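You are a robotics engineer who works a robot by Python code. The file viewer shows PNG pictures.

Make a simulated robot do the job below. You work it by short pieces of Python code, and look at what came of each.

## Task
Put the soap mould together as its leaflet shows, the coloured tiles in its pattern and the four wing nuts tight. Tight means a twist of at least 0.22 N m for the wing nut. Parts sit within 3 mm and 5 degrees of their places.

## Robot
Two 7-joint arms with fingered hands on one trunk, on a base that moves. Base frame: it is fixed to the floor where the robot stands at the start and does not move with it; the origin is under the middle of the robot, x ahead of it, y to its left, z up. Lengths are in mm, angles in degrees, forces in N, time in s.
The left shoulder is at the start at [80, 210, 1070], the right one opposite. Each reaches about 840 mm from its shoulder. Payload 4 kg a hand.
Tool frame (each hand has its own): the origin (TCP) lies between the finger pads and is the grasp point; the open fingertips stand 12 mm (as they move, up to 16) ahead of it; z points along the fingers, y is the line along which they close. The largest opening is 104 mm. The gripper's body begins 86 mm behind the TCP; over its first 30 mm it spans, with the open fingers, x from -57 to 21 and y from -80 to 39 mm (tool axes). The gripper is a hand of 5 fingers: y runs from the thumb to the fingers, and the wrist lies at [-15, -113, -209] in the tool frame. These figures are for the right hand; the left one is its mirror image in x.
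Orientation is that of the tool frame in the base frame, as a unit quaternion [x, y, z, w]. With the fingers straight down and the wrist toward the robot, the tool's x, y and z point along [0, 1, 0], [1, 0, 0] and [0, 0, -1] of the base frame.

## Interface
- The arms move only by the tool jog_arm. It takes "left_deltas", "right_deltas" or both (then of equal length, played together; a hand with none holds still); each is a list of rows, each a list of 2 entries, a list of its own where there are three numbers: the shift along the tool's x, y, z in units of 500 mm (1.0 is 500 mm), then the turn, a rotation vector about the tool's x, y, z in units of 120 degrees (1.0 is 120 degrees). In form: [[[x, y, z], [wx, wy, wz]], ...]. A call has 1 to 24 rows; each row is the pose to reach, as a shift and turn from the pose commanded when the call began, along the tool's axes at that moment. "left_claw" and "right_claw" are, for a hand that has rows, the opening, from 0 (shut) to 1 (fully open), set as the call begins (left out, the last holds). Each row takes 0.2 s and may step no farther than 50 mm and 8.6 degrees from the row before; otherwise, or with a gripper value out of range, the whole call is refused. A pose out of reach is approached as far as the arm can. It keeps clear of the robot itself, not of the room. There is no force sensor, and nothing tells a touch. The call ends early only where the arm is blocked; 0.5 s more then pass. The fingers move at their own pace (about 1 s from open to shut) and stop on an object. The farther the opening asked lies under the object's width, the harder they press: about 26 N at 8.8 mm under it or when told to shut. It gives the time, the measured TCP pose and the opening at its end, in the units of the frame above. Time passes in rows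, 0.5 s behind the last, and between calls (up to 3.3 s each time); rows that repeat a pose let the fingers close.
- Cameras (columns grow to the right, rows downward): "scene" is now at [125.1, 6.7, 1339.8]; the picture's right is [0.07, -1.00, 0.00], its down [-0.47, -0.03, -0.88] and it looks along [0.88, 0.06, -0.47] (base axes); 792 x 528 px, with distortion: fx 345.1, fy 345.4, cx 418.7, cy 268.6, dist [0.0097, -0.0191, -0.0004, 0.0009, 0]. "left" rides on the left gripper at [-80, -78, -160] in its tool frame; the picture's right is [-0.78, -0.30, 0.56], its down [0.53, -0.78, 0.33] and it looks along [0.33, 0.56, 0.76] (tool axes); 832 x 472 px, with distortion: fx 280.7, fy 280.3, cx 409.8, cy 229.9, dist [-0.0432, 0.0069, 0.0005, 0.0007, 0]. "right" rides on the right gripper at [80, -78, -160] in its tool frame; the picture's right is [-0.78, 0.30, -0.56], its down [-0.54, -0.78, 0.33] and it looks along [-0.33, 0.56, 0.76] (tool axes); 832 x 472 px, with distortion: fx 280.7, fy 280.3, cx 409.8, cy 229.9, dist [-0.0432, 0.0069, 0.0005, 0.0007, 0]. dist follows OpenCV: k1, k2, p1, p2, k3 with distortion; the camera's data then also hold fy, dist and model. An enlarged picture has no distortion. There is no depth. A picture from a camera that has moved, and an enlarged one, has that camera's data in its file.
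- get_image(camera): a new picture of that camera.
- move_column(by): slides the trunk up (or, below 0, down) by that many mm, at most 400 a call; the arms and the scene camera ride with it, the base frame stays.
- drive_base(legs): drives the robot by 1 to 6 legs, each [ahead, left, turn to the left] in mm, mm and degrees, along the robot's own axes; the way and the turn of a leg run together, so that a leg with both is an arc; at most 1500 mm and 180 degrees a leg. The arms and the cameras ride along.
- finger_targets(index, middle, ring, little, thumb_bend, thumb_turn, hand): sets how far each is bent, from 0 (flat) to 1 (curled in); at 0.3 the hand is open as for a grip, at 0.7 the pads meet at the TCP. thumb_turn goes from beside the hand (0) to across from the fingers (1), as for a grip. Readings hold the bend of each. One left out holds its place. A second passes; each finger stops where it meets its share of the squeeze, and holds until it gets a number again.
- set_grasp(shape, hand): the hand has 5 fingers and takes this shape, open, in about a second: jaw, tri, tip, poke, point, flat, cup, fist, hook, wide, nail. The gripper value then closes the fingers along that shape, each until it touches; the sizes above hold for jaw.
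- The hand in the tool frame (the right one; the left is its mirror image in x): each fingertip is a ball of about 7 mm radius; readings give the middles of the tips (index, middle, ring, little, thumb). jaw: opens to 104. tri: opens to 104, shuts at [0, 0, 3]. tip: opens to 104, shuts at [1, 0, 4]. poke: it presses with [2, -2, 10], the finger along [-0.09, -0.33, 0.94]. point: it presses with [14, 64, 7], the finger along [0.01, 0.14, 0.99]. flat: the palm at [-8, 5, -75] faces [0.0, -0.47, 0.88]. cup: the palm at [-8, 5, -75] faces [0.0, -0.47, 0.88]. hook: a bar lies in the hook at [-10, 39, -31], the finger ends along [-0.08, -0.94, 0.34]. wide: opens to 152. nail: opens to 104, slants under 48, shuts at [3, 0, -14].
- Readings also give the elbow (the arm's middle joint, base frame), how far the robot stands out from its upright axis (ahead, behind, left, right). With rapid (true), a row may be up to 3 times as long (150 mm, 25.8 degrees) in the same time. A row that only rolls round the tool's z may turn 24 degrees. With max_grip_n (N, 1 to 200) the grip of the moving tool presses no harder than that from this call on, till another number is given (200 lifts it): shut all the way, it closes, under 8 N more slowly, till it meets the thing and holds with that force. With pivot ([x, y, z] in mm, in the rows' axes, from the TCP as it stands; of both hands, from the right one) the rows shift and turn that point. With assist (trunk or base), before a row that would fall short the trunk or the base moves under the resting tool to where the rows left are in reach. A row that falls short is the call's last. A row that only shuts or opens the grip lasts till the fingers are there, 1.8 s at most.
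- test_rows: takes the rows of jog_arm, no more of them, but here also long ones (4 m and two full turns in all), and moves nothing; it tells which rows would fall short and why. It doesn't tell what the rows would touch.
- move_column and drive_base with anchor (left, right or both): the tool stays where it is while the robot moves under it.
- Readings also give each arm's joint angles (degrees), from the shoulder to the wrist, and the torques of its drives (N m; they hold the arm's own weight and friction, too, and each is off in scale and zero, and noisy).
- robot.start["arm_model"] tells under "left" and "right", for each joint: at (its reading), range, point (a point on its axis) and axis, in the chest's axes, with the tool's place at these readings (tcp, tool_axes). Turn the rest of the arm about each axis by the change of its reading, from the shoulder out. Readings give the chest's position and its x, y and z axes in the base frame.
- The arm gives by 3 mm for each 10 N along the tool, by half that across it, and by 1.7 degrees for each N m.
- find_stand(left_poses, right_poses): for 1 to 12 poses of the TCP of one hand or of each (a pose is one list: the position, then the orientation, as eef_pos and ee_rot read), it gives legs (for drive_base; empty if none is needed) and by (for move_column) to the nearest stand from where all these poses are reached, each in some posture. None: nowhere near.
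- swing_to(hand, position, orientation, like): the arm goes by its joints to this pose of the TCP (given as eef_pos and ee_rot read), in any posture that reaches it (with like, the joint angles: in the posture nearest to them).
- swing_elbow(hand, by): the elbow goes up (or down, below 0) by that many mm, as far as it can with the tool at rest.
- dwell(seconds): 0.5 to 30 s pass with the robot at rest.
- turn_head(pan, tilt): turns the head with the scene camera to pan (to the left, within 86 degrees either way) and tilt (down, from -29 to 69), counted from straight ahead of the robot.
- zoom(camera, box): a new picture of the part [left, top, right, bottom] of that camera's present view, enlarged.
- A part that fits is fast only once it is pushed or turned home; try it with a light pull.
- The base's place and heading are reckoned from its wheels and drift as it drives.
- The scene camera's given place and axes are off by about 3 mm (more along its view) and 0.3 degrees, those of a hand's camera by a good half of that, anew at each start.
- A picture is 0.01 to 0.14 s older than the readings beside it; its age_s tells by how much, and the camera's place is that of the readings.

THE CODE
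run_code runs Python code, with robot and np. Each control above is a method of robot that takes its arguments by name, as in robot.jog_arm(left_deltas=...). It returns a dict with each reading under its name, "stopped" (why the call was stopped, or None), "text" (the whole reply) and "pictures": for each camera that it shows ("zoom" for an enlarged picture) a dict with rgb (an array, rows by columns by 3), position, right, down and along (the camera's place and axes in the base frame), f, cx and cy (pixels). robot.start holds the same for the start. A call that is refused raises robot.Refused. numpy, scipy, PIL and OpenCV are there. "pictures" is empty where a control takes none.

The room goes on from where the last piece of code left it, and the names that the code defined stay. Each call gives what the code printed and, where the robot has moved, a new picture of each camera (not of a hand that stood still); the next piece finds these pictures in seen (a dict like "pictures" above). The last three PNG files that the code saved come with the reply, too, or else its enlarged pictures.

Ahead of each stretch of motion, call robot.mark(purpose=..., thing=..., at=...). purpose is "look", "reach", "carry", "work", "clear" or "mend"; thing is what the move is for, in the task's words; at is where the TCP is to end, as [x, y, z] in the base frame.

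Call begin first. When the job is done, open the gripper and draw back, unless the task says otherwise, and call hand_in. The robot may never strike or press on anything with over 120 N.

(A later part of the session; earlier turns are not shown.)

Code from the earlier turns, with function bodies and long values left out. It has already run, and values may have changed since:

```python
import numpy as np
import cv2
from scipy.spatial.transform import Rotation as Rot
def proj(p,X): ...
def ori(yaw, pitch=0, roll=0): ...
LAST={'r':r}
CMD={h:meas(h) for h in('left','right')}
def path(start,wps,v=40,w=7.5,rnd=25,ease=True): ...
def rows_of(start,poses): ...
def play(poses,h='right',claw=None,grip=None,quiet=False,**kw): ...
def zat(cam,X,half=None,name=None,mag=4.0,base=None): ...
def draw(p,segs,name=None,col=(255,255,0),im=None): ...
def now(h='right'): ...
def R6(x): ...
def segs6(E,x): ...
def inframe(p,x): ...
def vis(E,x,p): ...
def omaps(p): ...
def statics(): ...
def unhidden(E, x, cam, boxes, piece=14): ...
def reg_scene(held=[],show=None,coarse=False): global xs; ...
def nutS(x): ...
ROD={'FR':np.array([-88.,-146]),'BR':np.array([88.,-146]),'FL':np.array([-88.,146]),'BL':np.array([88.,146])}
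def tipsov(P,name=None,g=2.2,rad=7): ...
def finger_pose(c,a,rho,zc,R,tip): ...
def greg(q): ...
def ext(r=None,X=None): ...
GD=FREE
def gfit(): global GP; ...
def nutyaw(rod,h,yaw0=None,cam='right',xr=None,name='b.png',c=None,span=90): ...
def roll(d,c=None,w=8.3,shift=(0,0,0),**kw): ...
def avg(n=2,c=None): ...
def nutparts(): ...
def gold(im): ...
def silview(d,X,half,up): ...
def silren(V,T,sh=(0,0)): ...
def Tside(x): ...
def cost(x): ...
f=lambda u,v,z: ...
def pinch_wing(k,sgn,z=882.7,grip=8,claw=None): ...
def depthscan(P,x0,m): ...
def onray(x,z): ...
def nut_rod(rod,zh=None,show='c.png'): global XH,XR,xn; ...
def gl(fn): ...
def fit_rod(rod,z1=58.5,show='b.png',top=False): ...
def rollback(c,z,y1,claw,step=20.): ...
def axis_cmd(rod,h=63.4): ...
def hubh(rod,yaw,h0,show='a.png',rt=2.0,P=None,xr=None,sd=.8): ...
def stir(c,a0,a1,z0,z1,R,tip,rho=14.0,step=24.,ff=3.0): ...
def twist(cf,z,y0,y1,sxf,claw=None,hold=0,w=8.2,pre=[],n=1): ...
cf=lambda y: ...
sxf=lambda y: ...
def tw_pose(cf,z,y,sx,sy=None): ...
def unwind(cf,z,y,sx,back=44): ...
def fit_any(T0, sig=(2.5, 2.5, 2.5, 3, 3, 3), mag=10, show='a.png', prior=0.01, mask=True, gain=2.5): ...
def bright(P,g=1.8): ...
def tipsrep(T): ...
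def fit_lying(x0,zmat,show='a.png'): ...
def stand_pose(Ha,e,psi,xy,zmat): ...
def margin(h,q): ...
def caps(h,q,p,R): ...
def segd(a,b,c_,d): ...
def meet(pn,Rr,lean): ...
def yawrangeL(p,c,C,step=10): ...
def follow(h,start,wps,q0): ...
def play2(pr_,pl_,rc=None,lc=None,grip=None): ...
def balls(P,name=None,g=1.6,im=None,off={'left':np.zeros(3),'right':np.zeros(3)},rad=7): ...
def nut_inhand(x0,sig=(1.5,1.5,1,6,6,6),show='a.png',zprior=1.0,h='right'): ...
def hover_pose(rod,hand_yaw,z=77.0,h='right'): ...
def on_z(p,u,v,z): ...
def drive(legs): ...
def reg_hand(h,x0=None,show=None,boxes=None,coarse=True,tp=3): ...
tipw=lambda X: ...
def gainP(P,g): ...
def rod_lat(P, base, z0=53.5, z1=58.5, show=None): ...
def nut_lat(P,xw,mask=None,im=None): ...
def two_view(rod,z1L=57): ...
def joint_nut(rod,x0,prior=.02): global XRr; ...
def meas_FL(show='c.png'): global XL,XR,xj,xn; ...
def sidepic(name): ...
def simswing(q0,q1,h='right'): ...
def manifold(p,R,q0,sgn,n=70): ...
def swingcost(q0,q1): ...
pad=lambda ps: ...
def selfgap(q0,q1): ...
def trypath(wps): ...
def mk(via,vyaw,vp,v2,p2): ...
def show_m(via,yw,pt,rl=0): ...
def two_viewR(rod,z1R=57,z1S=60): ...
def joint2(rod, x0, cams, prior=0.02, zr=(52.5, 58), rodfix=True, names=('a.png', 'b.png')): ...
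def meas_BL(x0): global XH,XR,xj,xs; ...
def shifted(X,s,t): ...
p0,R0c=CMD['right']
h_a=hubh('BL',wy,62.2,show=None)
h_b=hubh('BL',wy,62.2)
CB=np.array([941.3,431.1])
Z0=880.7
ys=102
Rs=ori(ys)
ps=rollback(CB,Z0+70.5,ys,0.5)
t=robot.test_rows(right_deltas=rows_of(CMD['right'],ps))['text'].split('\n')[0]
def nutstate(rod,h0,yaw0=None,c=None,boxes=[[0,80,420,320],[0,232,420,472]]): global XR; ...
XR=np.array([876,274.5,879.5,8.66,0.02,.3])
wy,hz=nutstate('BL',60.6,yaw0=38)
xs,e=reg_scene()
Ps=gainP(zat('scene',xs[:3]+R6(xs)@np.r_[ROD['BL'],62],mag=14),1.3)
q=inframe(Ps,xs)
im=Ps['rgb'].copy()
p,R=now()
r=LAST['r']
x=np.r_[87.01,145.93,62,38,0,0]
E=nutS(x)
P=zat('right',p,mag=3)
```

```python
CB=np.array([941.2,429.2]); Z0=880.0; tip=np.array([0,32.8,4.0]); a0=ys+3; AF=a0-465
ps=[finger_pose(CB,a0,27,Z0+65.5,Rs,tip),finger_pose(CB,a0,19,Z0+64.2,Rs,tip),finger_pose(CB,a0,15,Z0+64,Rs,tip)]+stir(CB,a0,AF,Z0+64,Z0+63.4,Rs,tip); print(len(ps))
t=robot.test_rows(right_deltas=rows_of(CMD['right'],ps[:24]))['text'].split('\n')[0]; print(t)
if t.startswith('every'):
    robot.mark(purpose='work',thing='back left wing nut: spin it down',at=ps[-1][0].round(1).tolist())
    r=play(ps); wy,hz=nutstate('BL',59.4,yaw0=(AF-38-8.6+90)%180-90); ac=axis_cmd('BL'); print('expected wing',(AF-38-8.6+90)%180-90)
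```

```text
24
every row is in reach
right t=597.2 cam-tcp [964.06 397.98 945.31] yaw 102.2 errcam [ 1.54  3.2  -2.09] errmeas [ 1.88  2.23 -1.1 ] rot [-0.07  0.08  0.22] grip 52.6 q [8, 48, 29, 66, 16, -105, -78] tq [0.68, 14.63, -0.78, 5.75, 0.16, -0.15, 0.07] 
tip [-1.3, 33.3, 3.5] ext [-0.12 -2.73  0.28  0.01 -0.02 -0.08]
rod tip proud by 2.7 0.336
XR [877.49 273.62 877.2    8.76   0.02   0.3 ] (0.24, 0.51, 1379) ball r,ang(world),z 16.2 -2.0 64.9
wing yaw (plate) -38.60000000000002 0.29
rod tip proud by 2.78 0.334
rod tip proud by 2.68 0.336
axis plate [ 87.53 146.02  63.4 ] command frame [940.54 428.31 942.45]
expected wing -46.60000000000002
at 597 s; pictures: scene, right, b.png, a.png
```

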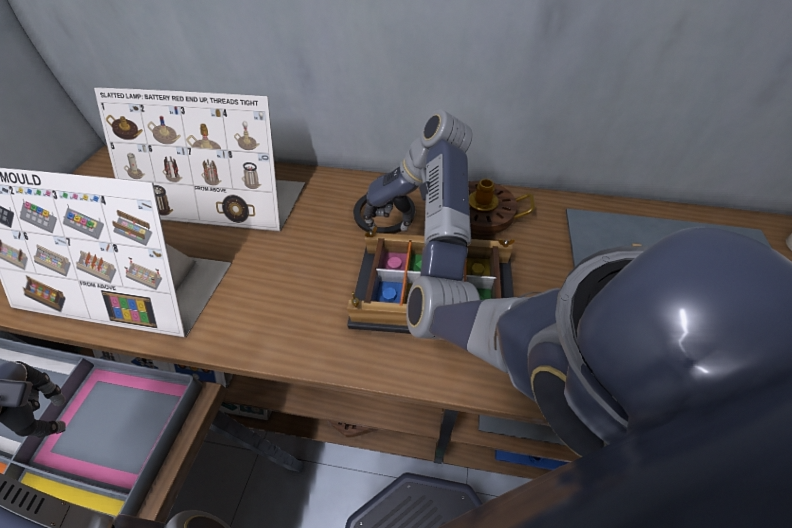

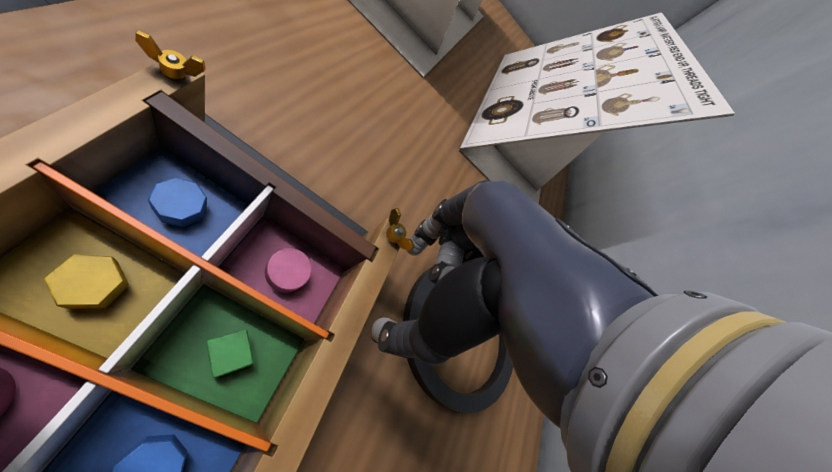

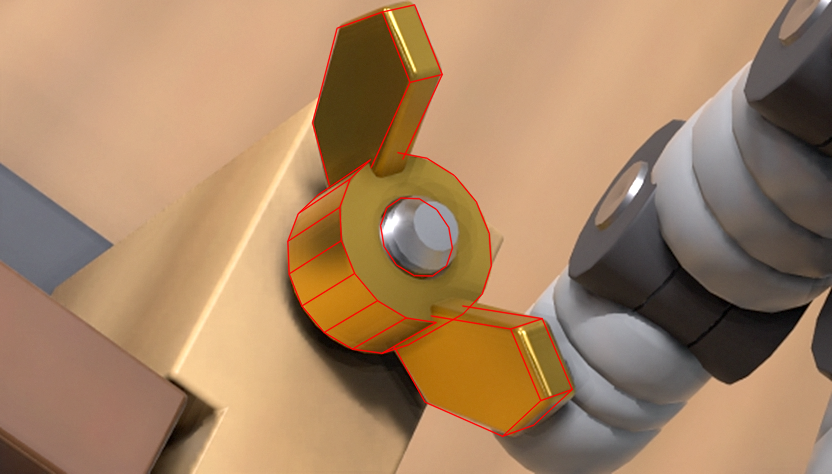

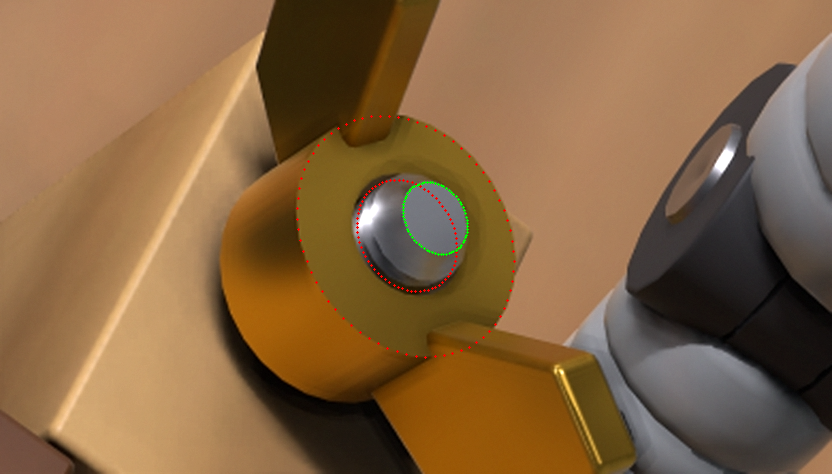

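```python
CB=np.array([940.6,428.6]); Z0=879.4; A0=AF; AF=A0-545
ps=stir(CB,A0,AF,Z0+63.4,Z0+62.5,Rs,tip,rho=13.7); print(len(ps))
r=play(ps); ew=(AF-35-8.6+90)%180-90; wy,hz=nutstate('BL',57.8,yaw0=ew); ac=axis_cmd('BL'); print('expected wing',ew,'finger',AF%360)
```

```text
24
right t=602.6 cam-tcp [933.23 402.22 943.72] yaw 102.1 errcam [-0.08  2.33 -2.18] errmeas [ 0.09  1.71 -1.6 ] rot [-0.05 -0.01  0.14] grip 52.5 q [4, 44, 31, 74, 16, -106, -75] tq [-0.08, 15.34, -1.5, 4.99, 0.78, 0.6, 0.0] 
tip [0.9, 35.0, 4.1] ext [ 1.45  1.97 -0.6  -0.    0.02  0.06]
rod tip proud by 4.34 0.345
XR [877.17 274.68 876.79   8.59   0.02   0.3 ] (0.2, 0.47, 1242) ball r,ang(world),z 17.8 168.0 63.0
wing yaw (plate) -56.60000000000002 0.17
rod tip proud by 4.32 0.345
rod tip proud by 4.32 0.345
axis plate [ 87.92 146.6   63.4 ] command frame [942.53 430.35 942.06]
expected wing -48.60000000000002 finger 175
at 603 s; pictures: scene, right, b.png, a.png
```

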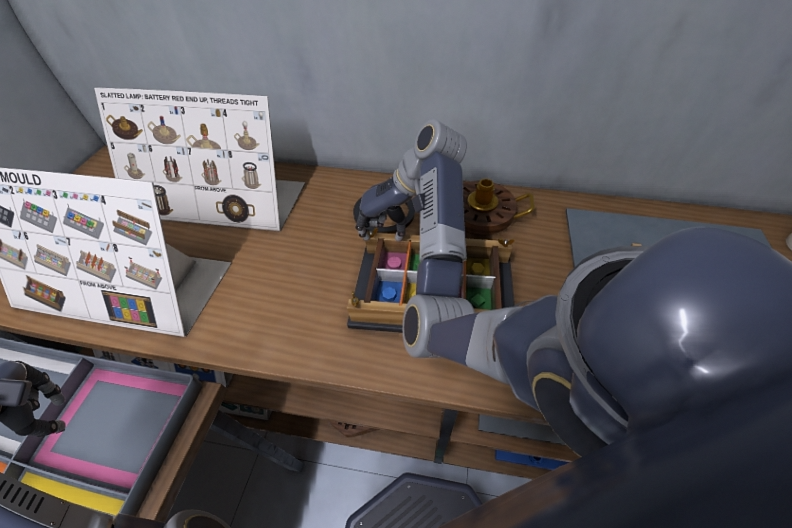

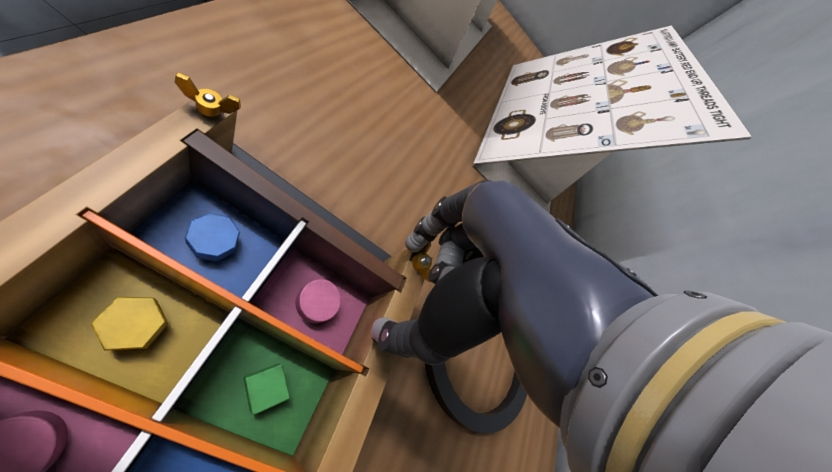

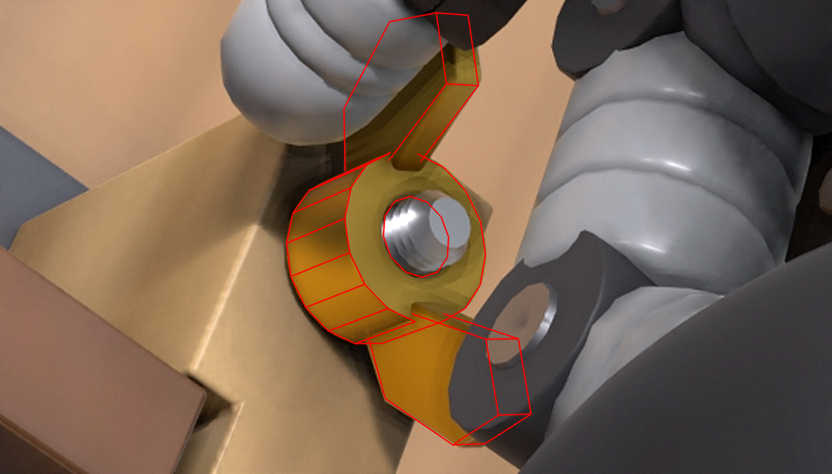

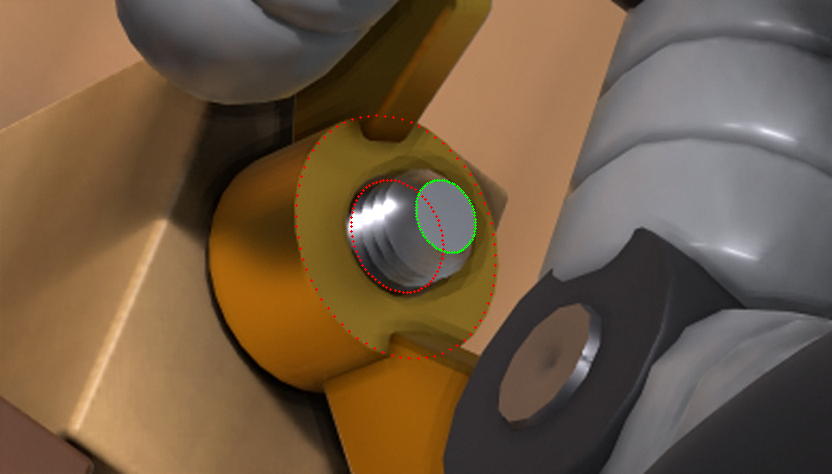

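```python
CB=np.array([941.5,429.4]); Z0=879.0; A0=AF; AF=A0-222
ps=stir(CB,A0,AF,Z0+62.5,Z0+62.1,Rs,tip,rho=13.4); print(len(ps))
r=play(ps); ew=(AF-35-8.6+90)%180-90; wy,hz=nutstate('BL',57.1,yaw0=ew); ac=axis_cmd('BL'); print('expected wing',ew,'finger',AF%360)
```

```text
11
right t=605.4 cam-tcp [958.35 390.92 944.56] yaw 101.9 errcam [ 0.83  3.71 -0.54] errmeas [ 0.88  3.09 -1.4 ] rot [ 0.04 -0.09 -0.1 ] grip 50.2 q [8, 46, 30, 69, 16, -106, -78] tq [-0.09, 14.13, -1.1, 5.09, 0.45, -0.59, 0.07] 
tip [0.5, 30.5, 2.9] ext [-2.07 -1.98 -0.07  0.    0.   -0.03]
rod tip proud by 4.74 0.333
XR [876.48 274.22 878.97   8.65   0.02   0.3 ] (0.23, 0.55, 1412) ball r,ang(world),z 15.1 -47.0 63.1
wing yaw (plate) 100.40000000000009 0.4
rod tip proud by 4.78 0.333
rod tip proud by 4.78 0.333
axis plate [ 87.46 146.03  63.4 ] command frame [940.5  428.05 942.51]
expected wing 89.40000000000009 finger 313
at 605 s; pictures: scene, right, b.png, a.png
```

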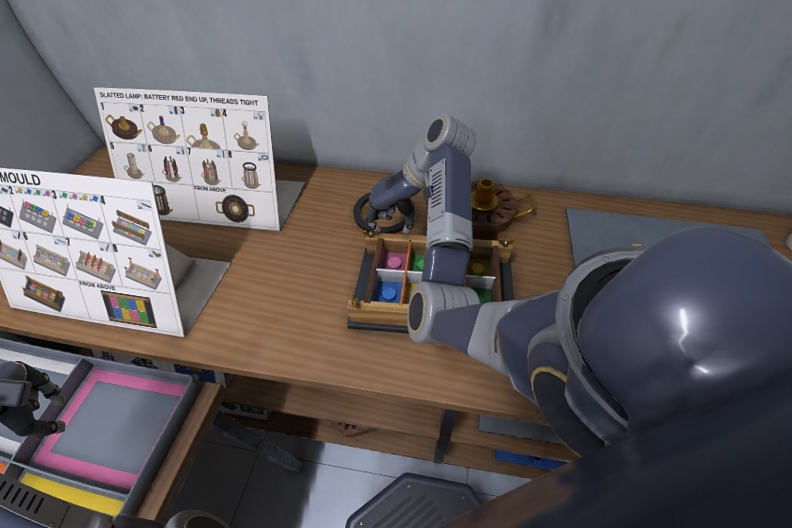

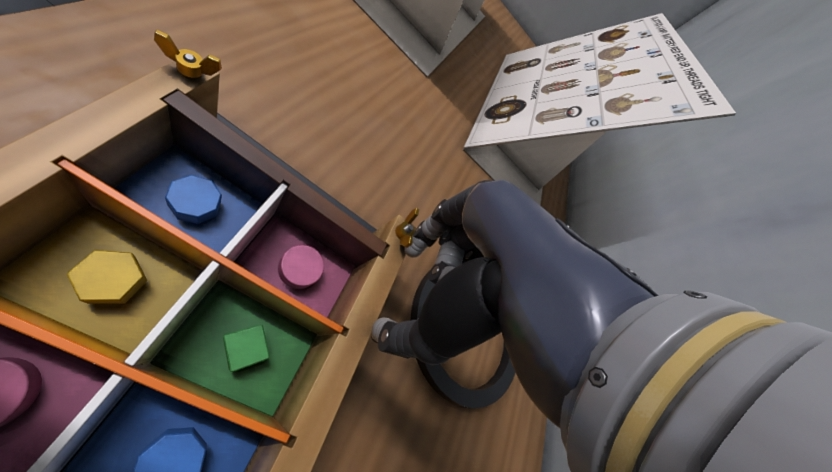

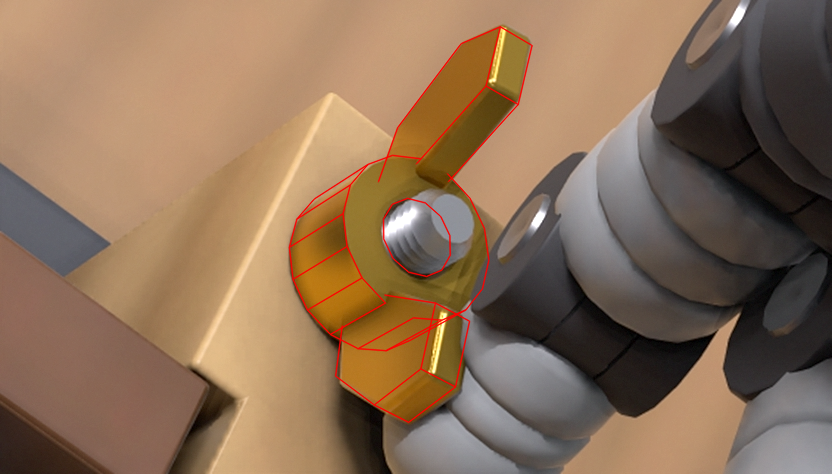

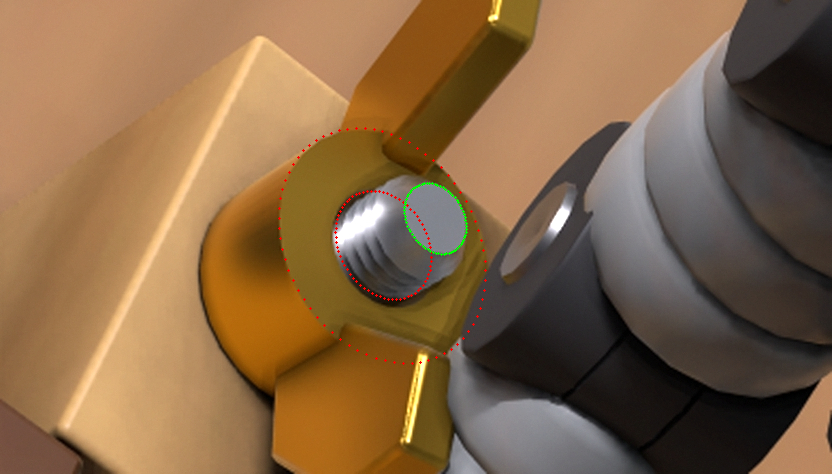

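```python
CB=np.array([941.1,429.0]); A0=AF; AF=A0-75
ps=stir(CB,A0,AF,Z0+62.1,Z0+62.0,Rs,tip,rho=13.4,step=20); print(len(ps))
r=play(ps); ew=(AF-30-8.6+90)%180-90; wy,hz=nutstate('BL',57.1,yaw0=ew); ac=axis_cmd('BL'); print('expected wing',ew,'finger',AF%360)
```

```text
5
right t=606.9 cam-tcp [944.06 388.81 945.23] yaw 101.6 errcam [3.82 0.52 0.23] errmeas [ 4.56  0.01 -0.1 ] rot [ 0.1  -0.25 -0.45] grip 48.4 q [6, 44, 30, 73, 17, -107, -76] tq [-2.48, 12.79, -1.76, 3.71, 1.15, -1.03, 0.08] 
tip [-0.2, 28.8, 3.4] ext [-5.25  1.74 -2.28  0.01  0.01  0.06]
rod tip proud by 3.96 0.161
XR [876.65 273.04 877.71   8.73   0.02   0.3 ] (0.21, 0.5, 1390) ball r,ang(world),z 9.0 -106.0 64.6
wing yaw (plate) 49.40000000000009 0.08
rod tip proud by 1.82 0.149
rod tip proud by 3.04 0.197
axis plate [ 84.81 146.58  63.4 ] command frame [934.74 430.65 940.45]
expected wing 19.40000000000009 finger 238
at 607 s; pictures: scene, right, b.png, a.png
```

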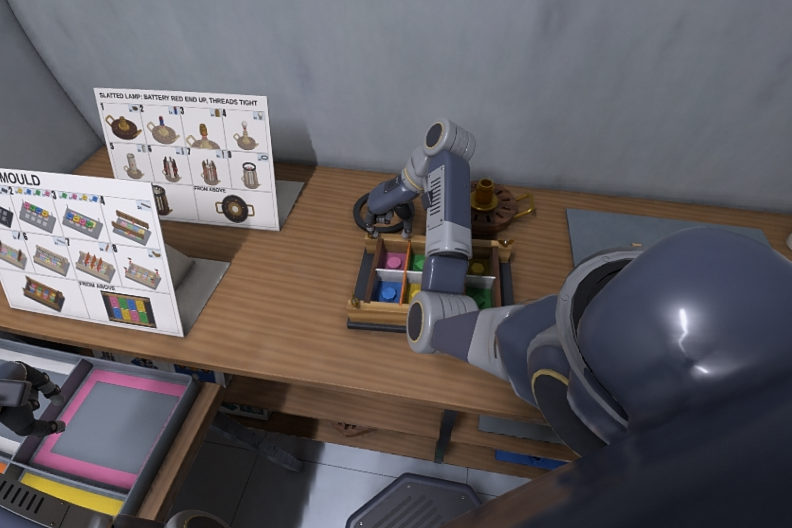

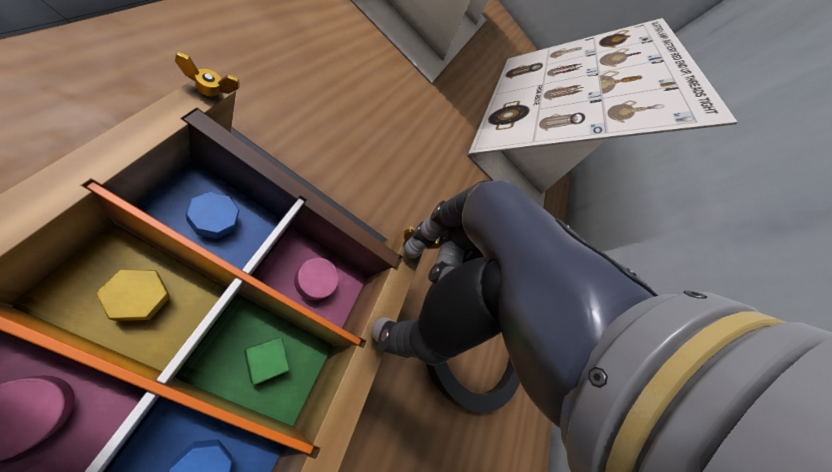

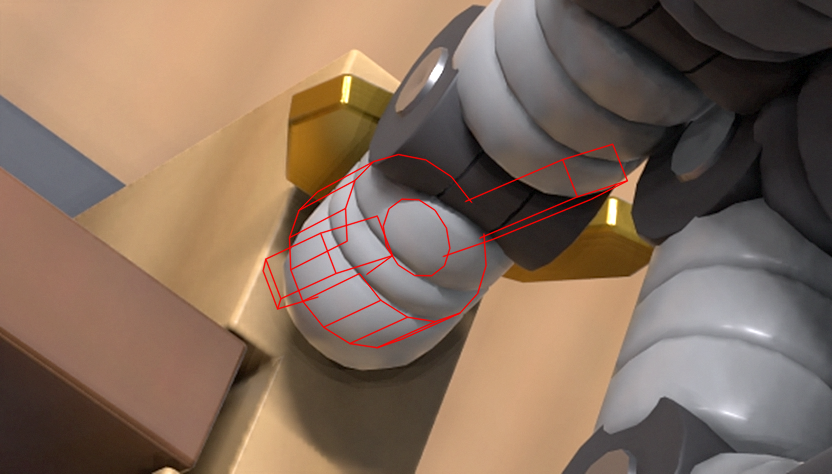

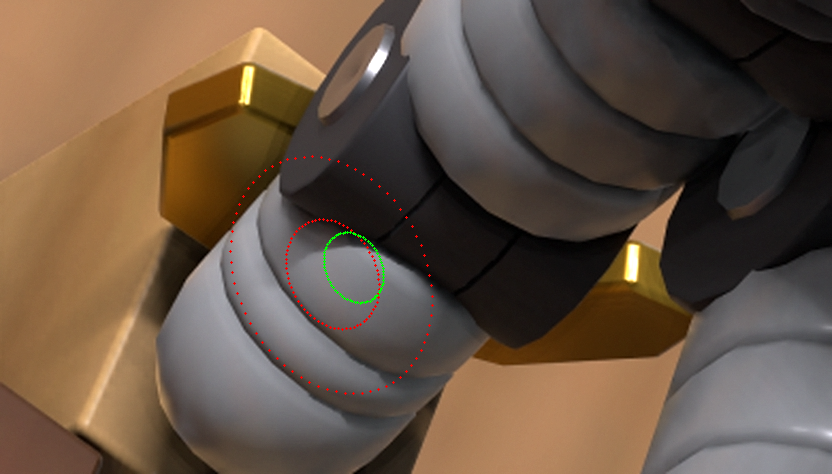

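```python
P=zat('right',XR[:3]+R6(XR)@np.r_[ROD['BL'],62],mag=10); q=inframe(P,XR); im=(np.clip((P['rgb']/255.)**.8*1.3,0,1)*255).astype(np.uint8)
om=omaps(q)[2]; H_,W_=om.shape[1:]; rgb=P['rgb'].astype(float); gold=cv2.dilate(((rgb[...,0]>1.9*rgb[...,2])&(rgb[...,1]>1.5*rgb[...,2])&(rgb[...,2]<45)).astype(np.uint8),np.ones((7,7)))
E0=[e for e in nutS(np.zeros(6)) if max(abs(e[0][0]),abs(e[1][0]))>7.5]; E0=unhidden(E0,np.zeros(6),[0,0,100],[],piece=1.5); best=[]
for y in np.arange(-60,40,1.):
  for dx in(-1,-.5,0,.5,1):
   for dy in(-1,-.5,0,.5,1):
    x=np.r_[87.5+dx,146.1+dy,58.3,y,0,0]; sg=segs6(E0,x); a=proj(q,sg[:,0]); b=proj(q,sg[:,1]); cc=(a+b)/2
    k=np.round((np.arctan2(b[:,1]-a[:,1],b[:,0]-a[:,0])+np.pi/2)/(np.pi/12)).astype(int)%12; u=cc[:,0].round().astype(int).clip(0,W_-1); v=cc[:,1].round().astype(int).clip(0,H_-1)
    best.append(((np.minimum(om[k,v,u],.8)*gold[v,u]).mean(),y,dx,dy))
sc,y,dx,dy=max(best); print(sc,y,dx,dy); x=np.r_[87.5+dx,146.1+dy,58.3,y,0,0]; En=nutS(x); draw(q,segs6(En,x)[vis(En,x,q)>0],'a.png',col=(255,0,0),im=im)
Ps=gainP(zat('scene',xs[:3]+R6(xs)@np.r_[ROD['BL'],62],mag=20),1.3); q=inframe(Ps,xs); draw(q,segs6(En,x)[vis(En,x,q)>0],'b.png',col=(255,0,0),im=Ps['rgb'].copy())
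```

```text
0.23441418 14.0 0.5 0.5
at 607 s; pictures: a.png, b.png
```

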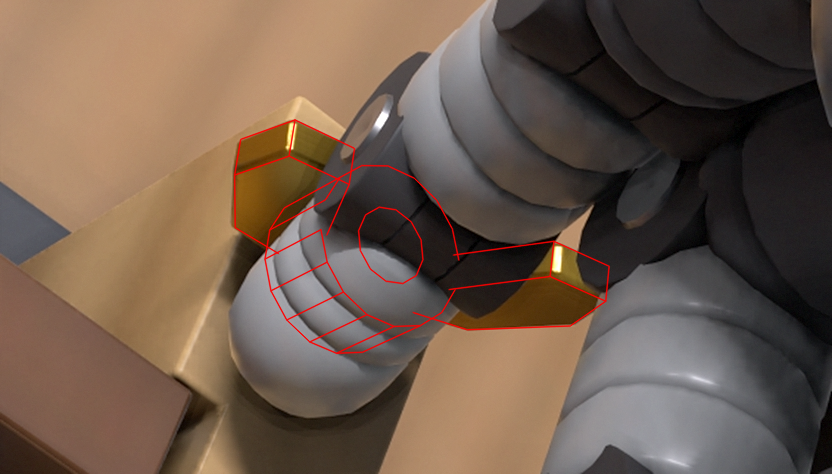

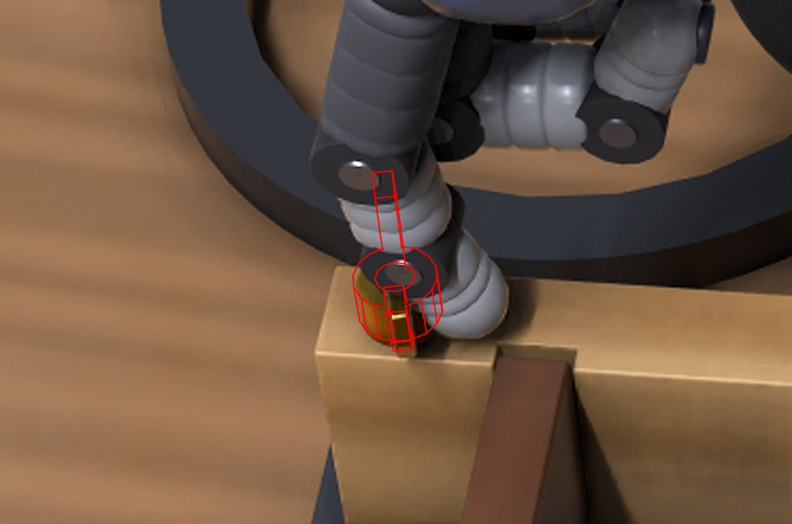

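```python
SY=0.6; zt=Z0+64.8; cf=lambda y:np.array([np.interp(y,[-52,102],[940.0,941.1]),np.interp(y,[-52,102],[430.4,429.3])])
p0,R0c=CMD['right']; pA=tw_pose(cf,zt+.3,68,0)
ps=[(p0+[3,-2,4],R0c),(p0+[3,0,13],R0c)]+path((p0+[3,0,13],R0c),[(np.r_[pA[0][:2]*.9+p0[:2]*.1,p0[2]+14],ori(74)),(pA[0],pA[1],8)],v=16,w=8,ease=False); print(len(ps))
robot.mark(purpose='work',thing='back left wing nut: tighten',at=pA[0].round(1).tolist())
r=play(ps,claw=0.40); print(r['right_fingertips'],ext()[1]); GD.append((np.array(r['right_joint angles']),np.array(r['right_joint torques']))); print(gfit()[-3:].round(2))
wy,hz=nutstate('BL',57.0,yaw0=14); ac=axis_cmd('BL')
```

```text
8
right t=609.1 cam-tcp [941.8  431.89 942.78] yaw 68.3 errcam [ 0.72  1.8  -1.32] errmeas [-0.28  0.9  -1.5 ] rot [-0.05  0.27  0.32] grip 41.6 q [-8, 39, 34, 83, 4, -89, -43] tq [-0.83, 12.45, -1.75, 5.22, 0.41, 0.49, 0.08] 
[[-0.2, 28.9, 4.4], [-8.8, -4.4, -48.5], [-25.8, -6.8, -56.3], [-36.7, -7.4, -61.5], [0.0, -28.5, 3.0]] [-0.23  0.82 -1.43 -0.01 -0.03 -0.06]
[[-0.28  0.07  0.01 -0.2  -0.09  0.01  0.04]
 [ 0.1  -0.21 -0.18 -0.17  0.06  0.01 -0.05]
 [ 0.67  0.77  0.07  0.29  0.01  0.01 -0.03]]
tip [-0.2, 28.9, 4.4] ext [-0.15  0.83 -1.15 -0.01 -0.02 -0.06]
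rod tip proud by 5.12 0.276
XR [878.36 272.86 879.39   8.78   0.02   0.3 ] (0.1, 0.38, 537) ball r,ang(world),z 30.1 71.0 59.4
wing yaw (plate) 13.0 0.62
rod tip proud by 5.12 0.277
rod tip proud by 5.12 0.276
axis plate [ 87.25 145.81  63.4 ] command frame [941.95 428.51 943.71]
at 609 s; pictures: scene, right, b.png, a.png
```

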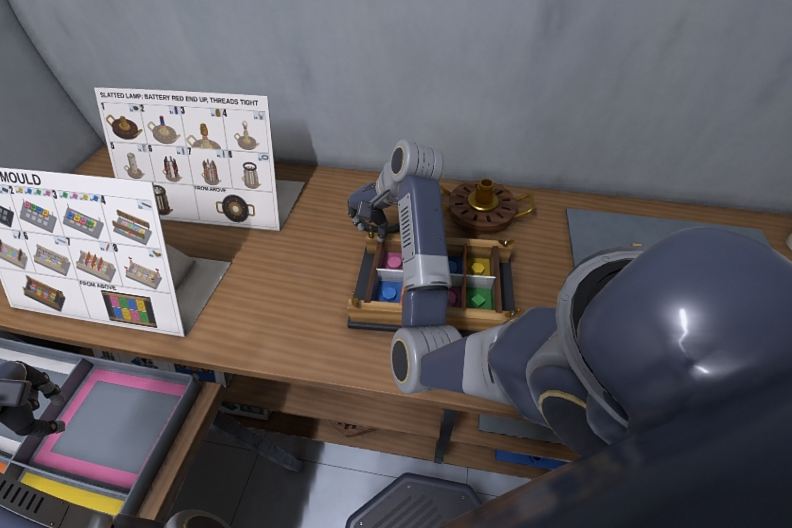

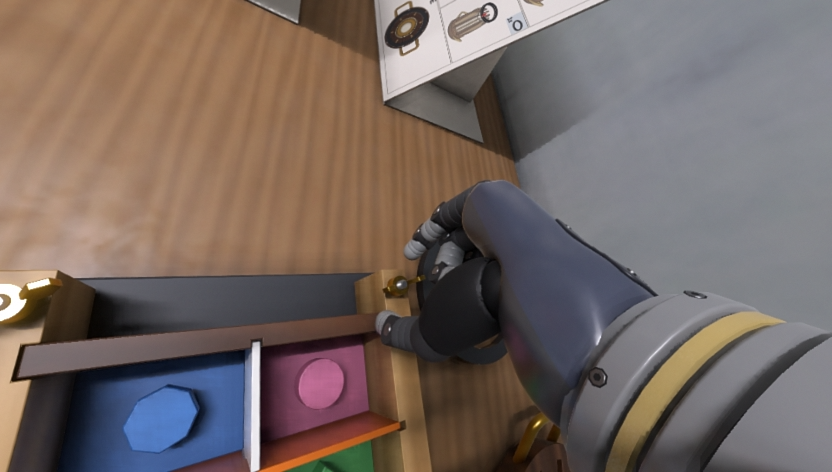

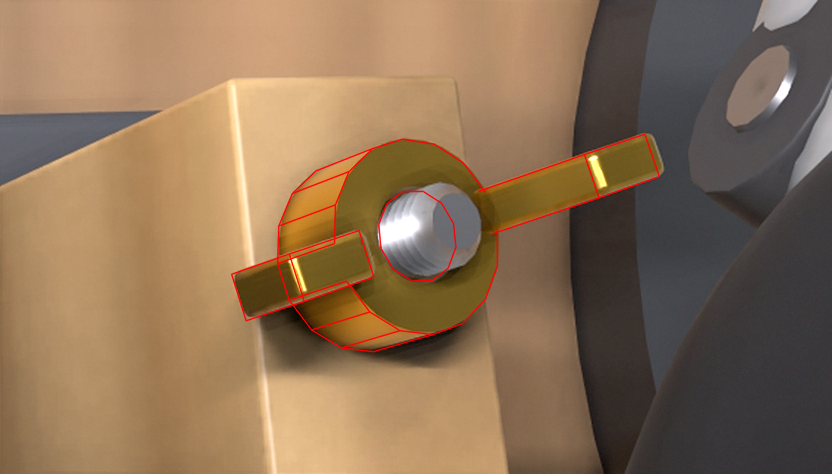

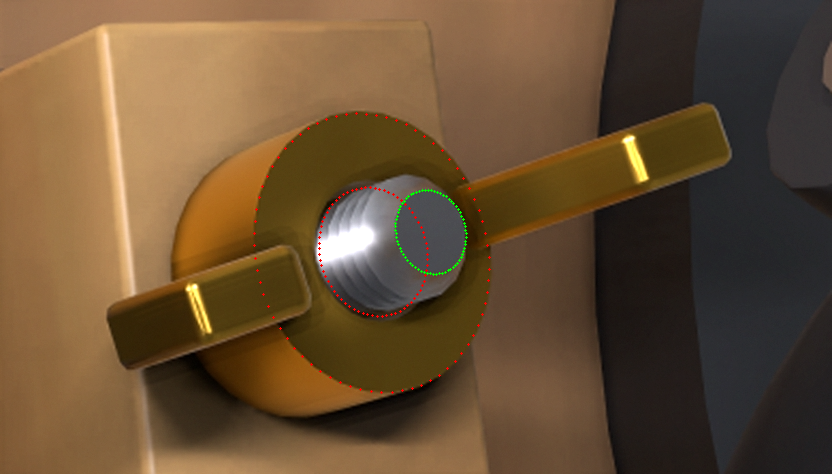

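```python
Z0=879.5; zt=Z0+64.7; cf=lambda y:np.array([np.interp(y,[-52,68,150],[940.2,941.6,941.4]),np.interp(y,[-52,68,150],[430.2,429.3,429.3])])
sxf=lambda y:np.interp(y,[-60,-38,25],[3.3,2.5,0])
robot.mark(purpose='work',thing='back left wing nut: tighten',at=tw_pose(cf,zt,-58,3.3)[0].round(1).tolist())
W=twist(cf,zt,68,-58,sxf,claw=0.16,hold=1,w=8.2,n=0)
P=zat('right',XR[:3]+R6(XR)@np.r_[ROD['BL'],62],mag=8); tipsov(P,'c.png',g=1.8)
wy,hz=nutstate('BL',56.8,yaw0=-88,boxes=[[200,140,620,380],[200,232,620,472]]); ac=axis_cmd('BL')
```

```text
right t=613.6 cam-tcp [943.58 432.53 942.98] yaw -57.5 errcam [ 0.33  1.13 -1.22] errmeas [-0.55  1.5  -1.2 ] rot [-0.22 -0.31  0.49] grip 15.9 q [-21, 59, 37, 48, -69, -104, 93] tq [-0.96, 17.47, -2.71, 5.25, -0.57, 0.06, 0.19] 
[0.4, 13.5, 4.1] [-6.6, -14.4, 1.9]
Tz [-0.16] mean -0.16 F tool [ 0.8 -2.2 -1.4] J7 [0.19]
tip [0.4, 13.5, 4.1] ext [-0.55  2.26  1.32  0.02  0.01 -0.18]
rod tip proud by 5.32 0.306
XR [875.2  272.45 877.67   8.26   0.02   0.3 ] (0.08, 0.4, 208) ball r,ang(world),z 13.7 -39.0 61.7
wing yaw (plate) -76.0 0.17
rod tip proud by 5.34 0.304
rod tip proud by 5.34 0.305
axis plate [ 86.91 146.46  63.4 ] command frame [940.18 428.77 941.89]
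at 614 s; pictures: scene, right, c.png, b.png, a.png
```

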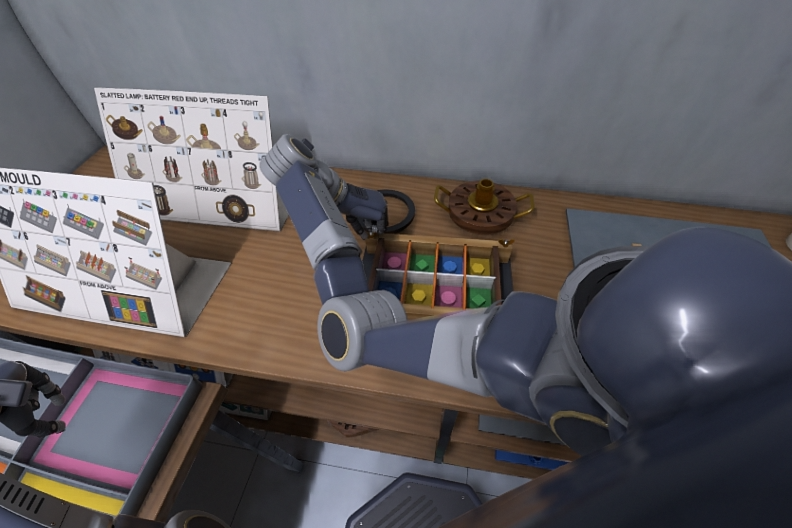

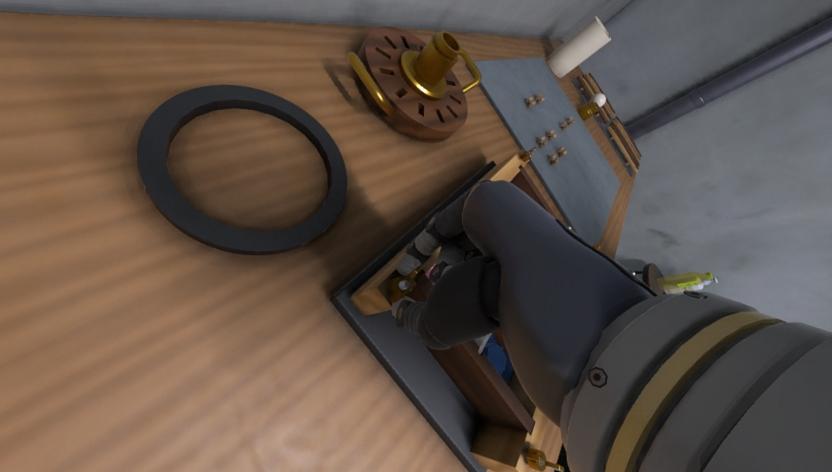

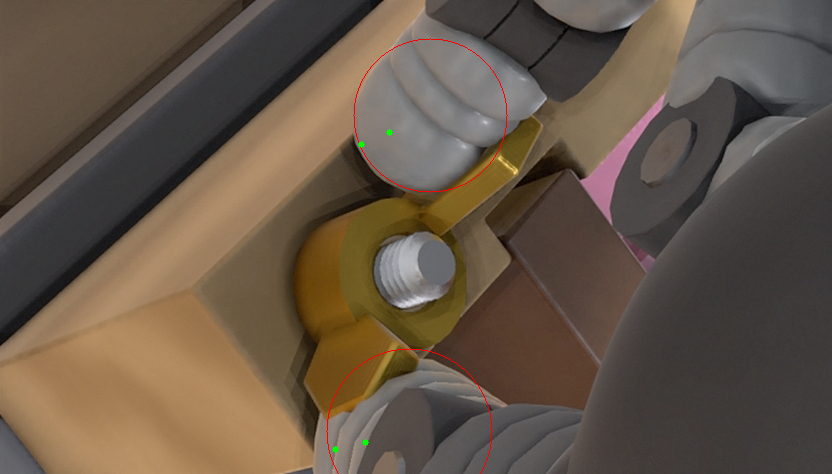

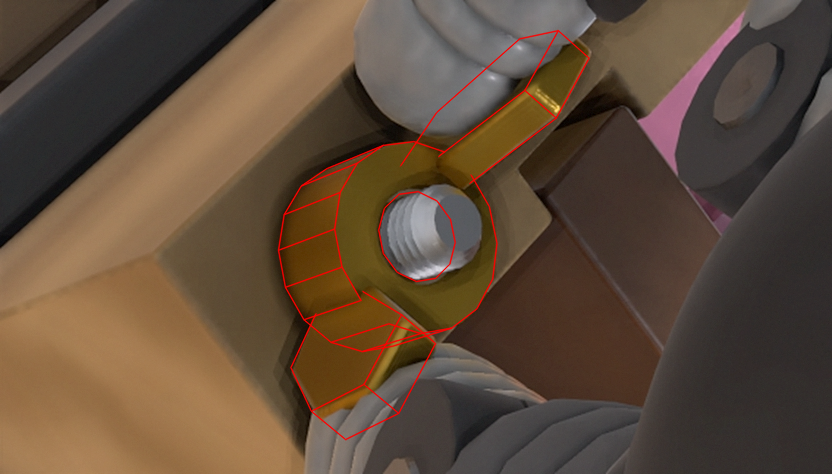

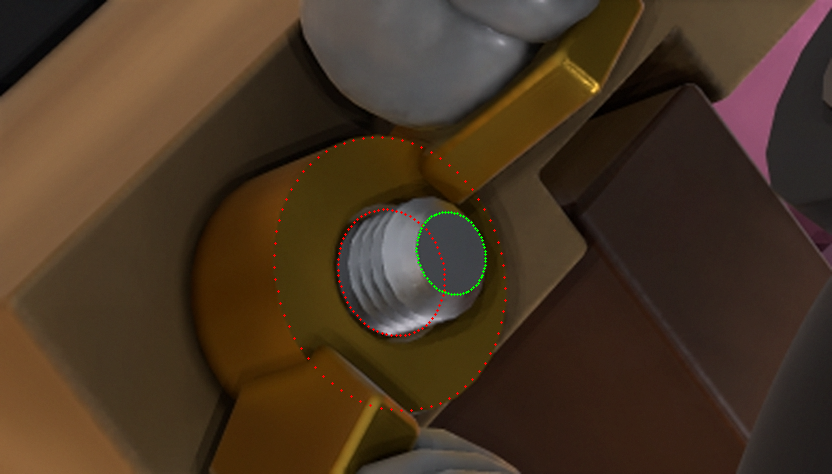

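```python
print([l for l in LAST['r']['text'].split('\n') if 'allow' in l])
sxf=lambda y:np.interp(y,[-90,-58],[4.0,3.3]); cf=lambda y:np.array([np.interp(y,[-52,68,150],[940.2,941.6,941.4]),np.interp(y,[-52,68,150],[429.8,429.3,429.3])])
W=twist(cf,zt,-58,-82,sxf,w=8.1,n=0)
wy,hz=nutstate('BL',56.7,yaw0=-96,boxes=[[200,140,620,380],[200,232,620,472]]); ac=axis_cmd('BL'); print([l for l in LAST['r']['text'].split('\n') if 'allow' in l or 'reach' in l])
```

```text
["right joints allow a turn about the tool's z of: [40.0, -220.0]"]
right t=614.7 cam-tcp [945.22 431.65 943.45] yaw -81.1 errcam [ 1.15  1.91 -0.75] errmeas [ 0.33  2.96 -2.2 ] rot [-0.18  0.23  0.92] grip 16.8 q [-13, 69, 41, 28, -69, -112, 120] tq [-1.24, 17.04, -1.4, 4.49, -0.35, -1.03, 0.19] 
[2.2, 14.0, 3.3] [-10.0, -18.3, 2.2]
Tz [-0.3] mean -0.3 F tool [-2.6 -0.7  0. ] J7 [0.19]
tip [2.2, 14.0, 3.3] ext [-2.7   0.32 -0.03  0.   -0.02 -0.27]
rod tip proud by 5.36 0.306
XR [875.77 271.36 877.4    8.7    0.02   0.3 ] (0.07, 0.36, 175) ball r,ang(world),z 15.4 -50.0 63.2
wing yaw (plate) -90.0 0.27
rod tip proud by 5.38 0.305
rod tip proud by 5.38 0.306
axis plate [ 86.73 147.08  63.4 ] command frame [938.44 427.98 941.15]
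["right joints allow a turn about the tool's z of: [10.0, -250.0]"]
at 615 s; pictures: scene, right, b.png, a.png
```

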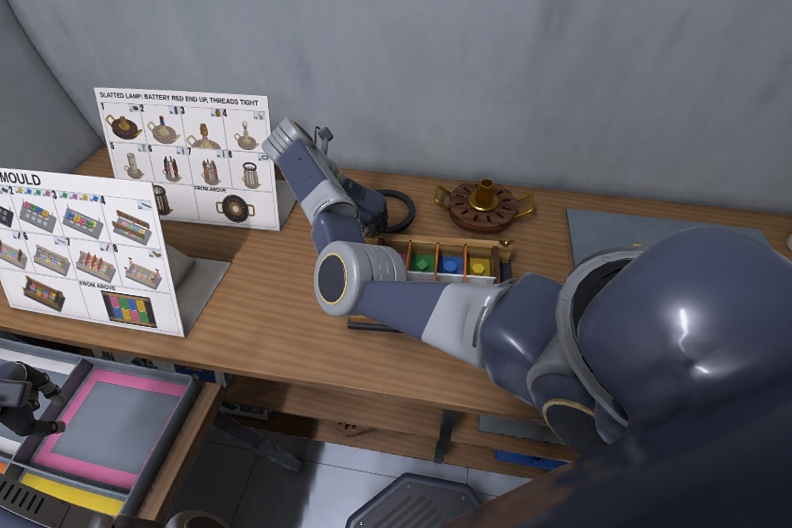

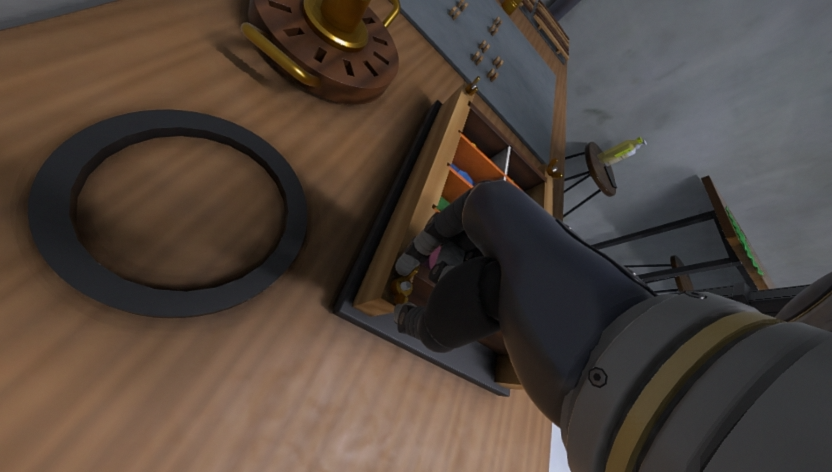

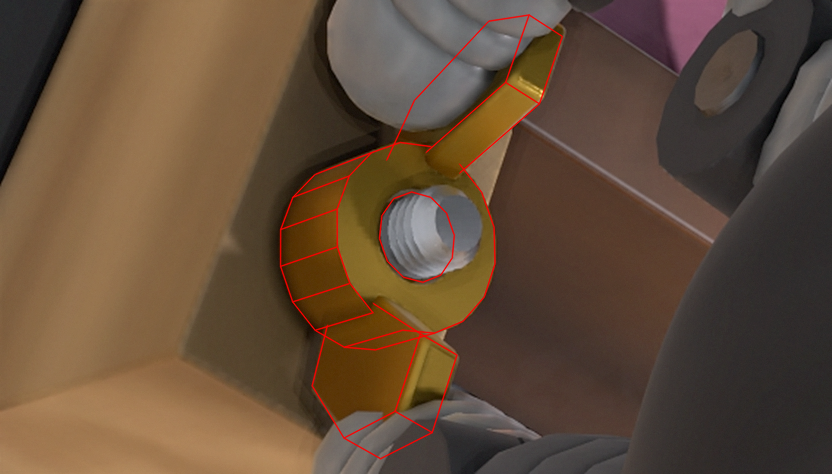

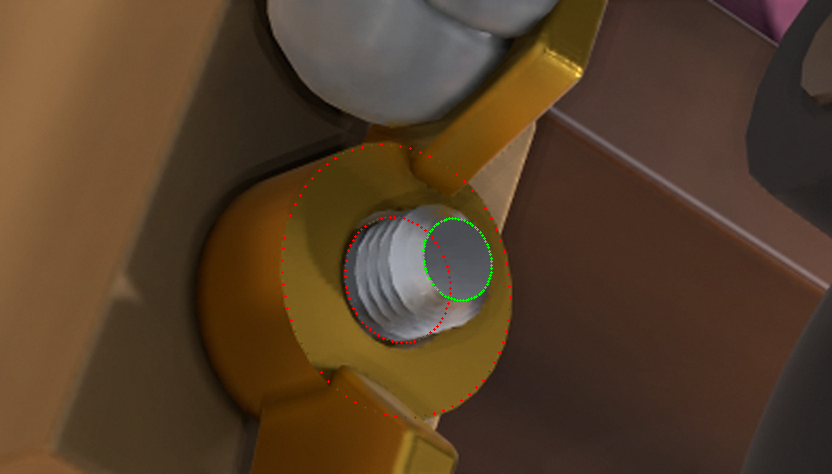

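```python
y1=143
ps=[tw_pose(cf,zt,-74,2.6),tw_pose(cf,zt,-66,1.2),tw_pose(cf,zt+.3,-58,0)]; pc=tw_pose(cf,zt+.3,y1,0)[0]; n=10
st=np.r_[.7,np.ones(n-1),.5]; ps+=[(ps[2][0]+(pc-ps[2][0])*s,ori(-58+(y1+58)*s)) for s in np.cumsum(st)/st.sum()]
t=robot.test_rows(right_deltas=rows_of(CMD['right'],ps))['text'].split('\n')[0]; print(len(ps),t)
if t.startswith('every'):
    robot.mark(purpose='work',thing='back left wing nut: regrip and tighten',at=pc.round(1).tolist())
    try: r=play(ps,claw=0.40)
    except robot.Refused as ex:
        print('refused',ex); ps=ps[:3]+[(ps[2][0],R_) for p_,R_ in ps[3:]]; r=play(ps,claw=0.40)
    print(r['right_fingertips'],ext()[1],[l for l in r['text'].split('\n') if 'allow' in l or 'reach' in l]); GD.append((np.array(r['right_joint angles']),np.array(r['right_joint torques'])))
    XR=np.array([876.5,274,878.5,8.66,0.02,.3]); wy,hz=nutstate('BL',56.7,yaw0=-90); ac=axis_cmd('BL')
```

```text
14 right hand would fall short: row 12, 13, 14 (row 12: joint 4, 6 at its end (1 is at the shoulder); short by 1.0 mm and 144.0 degrees; another posture of the arm reaches the last pose; with assist the robot looks for a place from which the rows are in reach)
at 615 s; pictures: scene
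```

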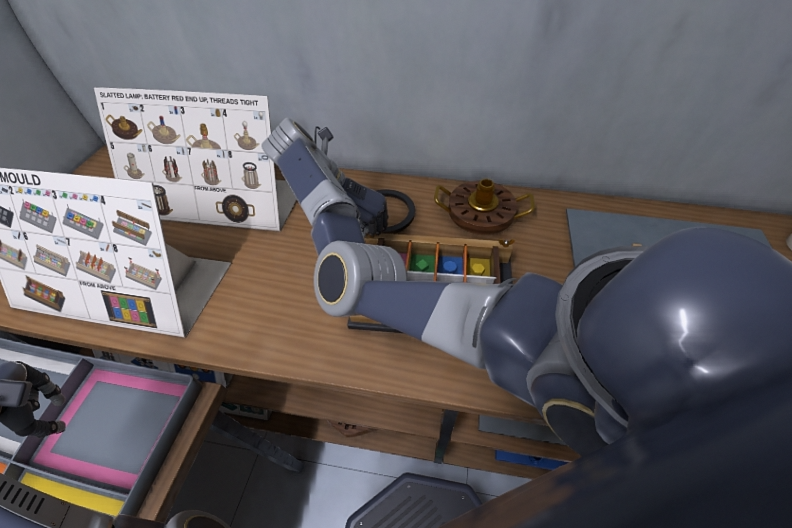

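```python
def rows_of(start,poses):
    p0,R0_=start; out=[]; prev=np.zeros(3)
    for p,R in poses:
        v=np.degrees(Rot.from_matrix(R0_.T@R).as_rotvec()); n=np.linalg.norm(v)
        if n>1e-6:
            v2=v*(n-360)/n
            if np.linalg.norm(v2-prev)<np.linalg.norm(v-prev): v=v2
        prev=v; out.append([(R0_.T@(p-p0)/500).tolist(),(v/120).tolist()])
    return out
ps=[tw_pose(cf,zt,-74,2.6),tw_pose(cf,zt,-66,1.2)]; pc=np.r_[(cf(-58)+cf(y1))/2,zt+.3]; ps+=[(pc,ori(-58))]+[(pc,ori(-58+(y1+58)*s)) for s in np.cumsum(st)/st.sum()]
t=robot.test_rows(right_deltas=rows_of(CMD['right'],ps))['text'].split('\n')[0]; print(len(ps),t)
if t.startswith('every'):
    robot.mark(purpose='work',thing='back left wing nut: regrip and tighten',at=pc.round(1).tolist())
    r=play(ps,claw=0.40)
    print(r['right_fingertips'],ext()[1],[l for l in r['text'].split('\n') if 'allow' in l or 'reach' in l]); GD.append((np.array(r['right_joint angles']),np.array(r['right_joint torques'])))
    XR=np.array([876.5,274,878.5,8.66,0.02,.3]); wy,hz=nutstate('BL',56.7,yaw0=-90); ac=axis_cmd('BL')
```

```text
14 every row is in reach
right t=617.9 cam-tcp [940.39 430.64 943.46] yaw 143.2 errcam [-0.42  1.09 -1.04] errmeas [ 0.29  0.55 -2.4 ] rot [0.17 0.53 0.2 ] grip 40.5 q [11, 62, 21, 38, 17, -113, -108] tq [-0.18, 17.78, -0.36, 5.28, 0.53, -0.37, 0.07] 
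[[-0.8, 28.0, 4.4], [-8.4, -3.1, -47.1], [-24.5, -6.6, -55.5], [-35.3, -7.6, -61.8], [1.1, -28.9, 3.2]] [-0.15 -0.12  0.19 -0.01  0.   -0.01] ["right joints allow a turn about the tool's z of: [240.0, -30.0]"]
tip [-0.8, 28.0, 4.4] ext [-0.14 -0.12  0.17 -0.01  0.   -0.01]
rod tip proud by 5.22 0.263
XR [876.5  274.76 879.39   8.7    0.02   0.3 ] (0.22, 0.49, 1203) ball r,ang(world),z 28.1 144.0 60.2
wing yaw (plate) -89.0 0.59
rod tip proud by 5.22 0.263
rod tip proud by 5.22 0.263
axis plate [ 87.18 145.14  63.4 ] command frame [941.48 430.35 943.43]
at 618 s; pictures: scene, right, b.png, a.png
```

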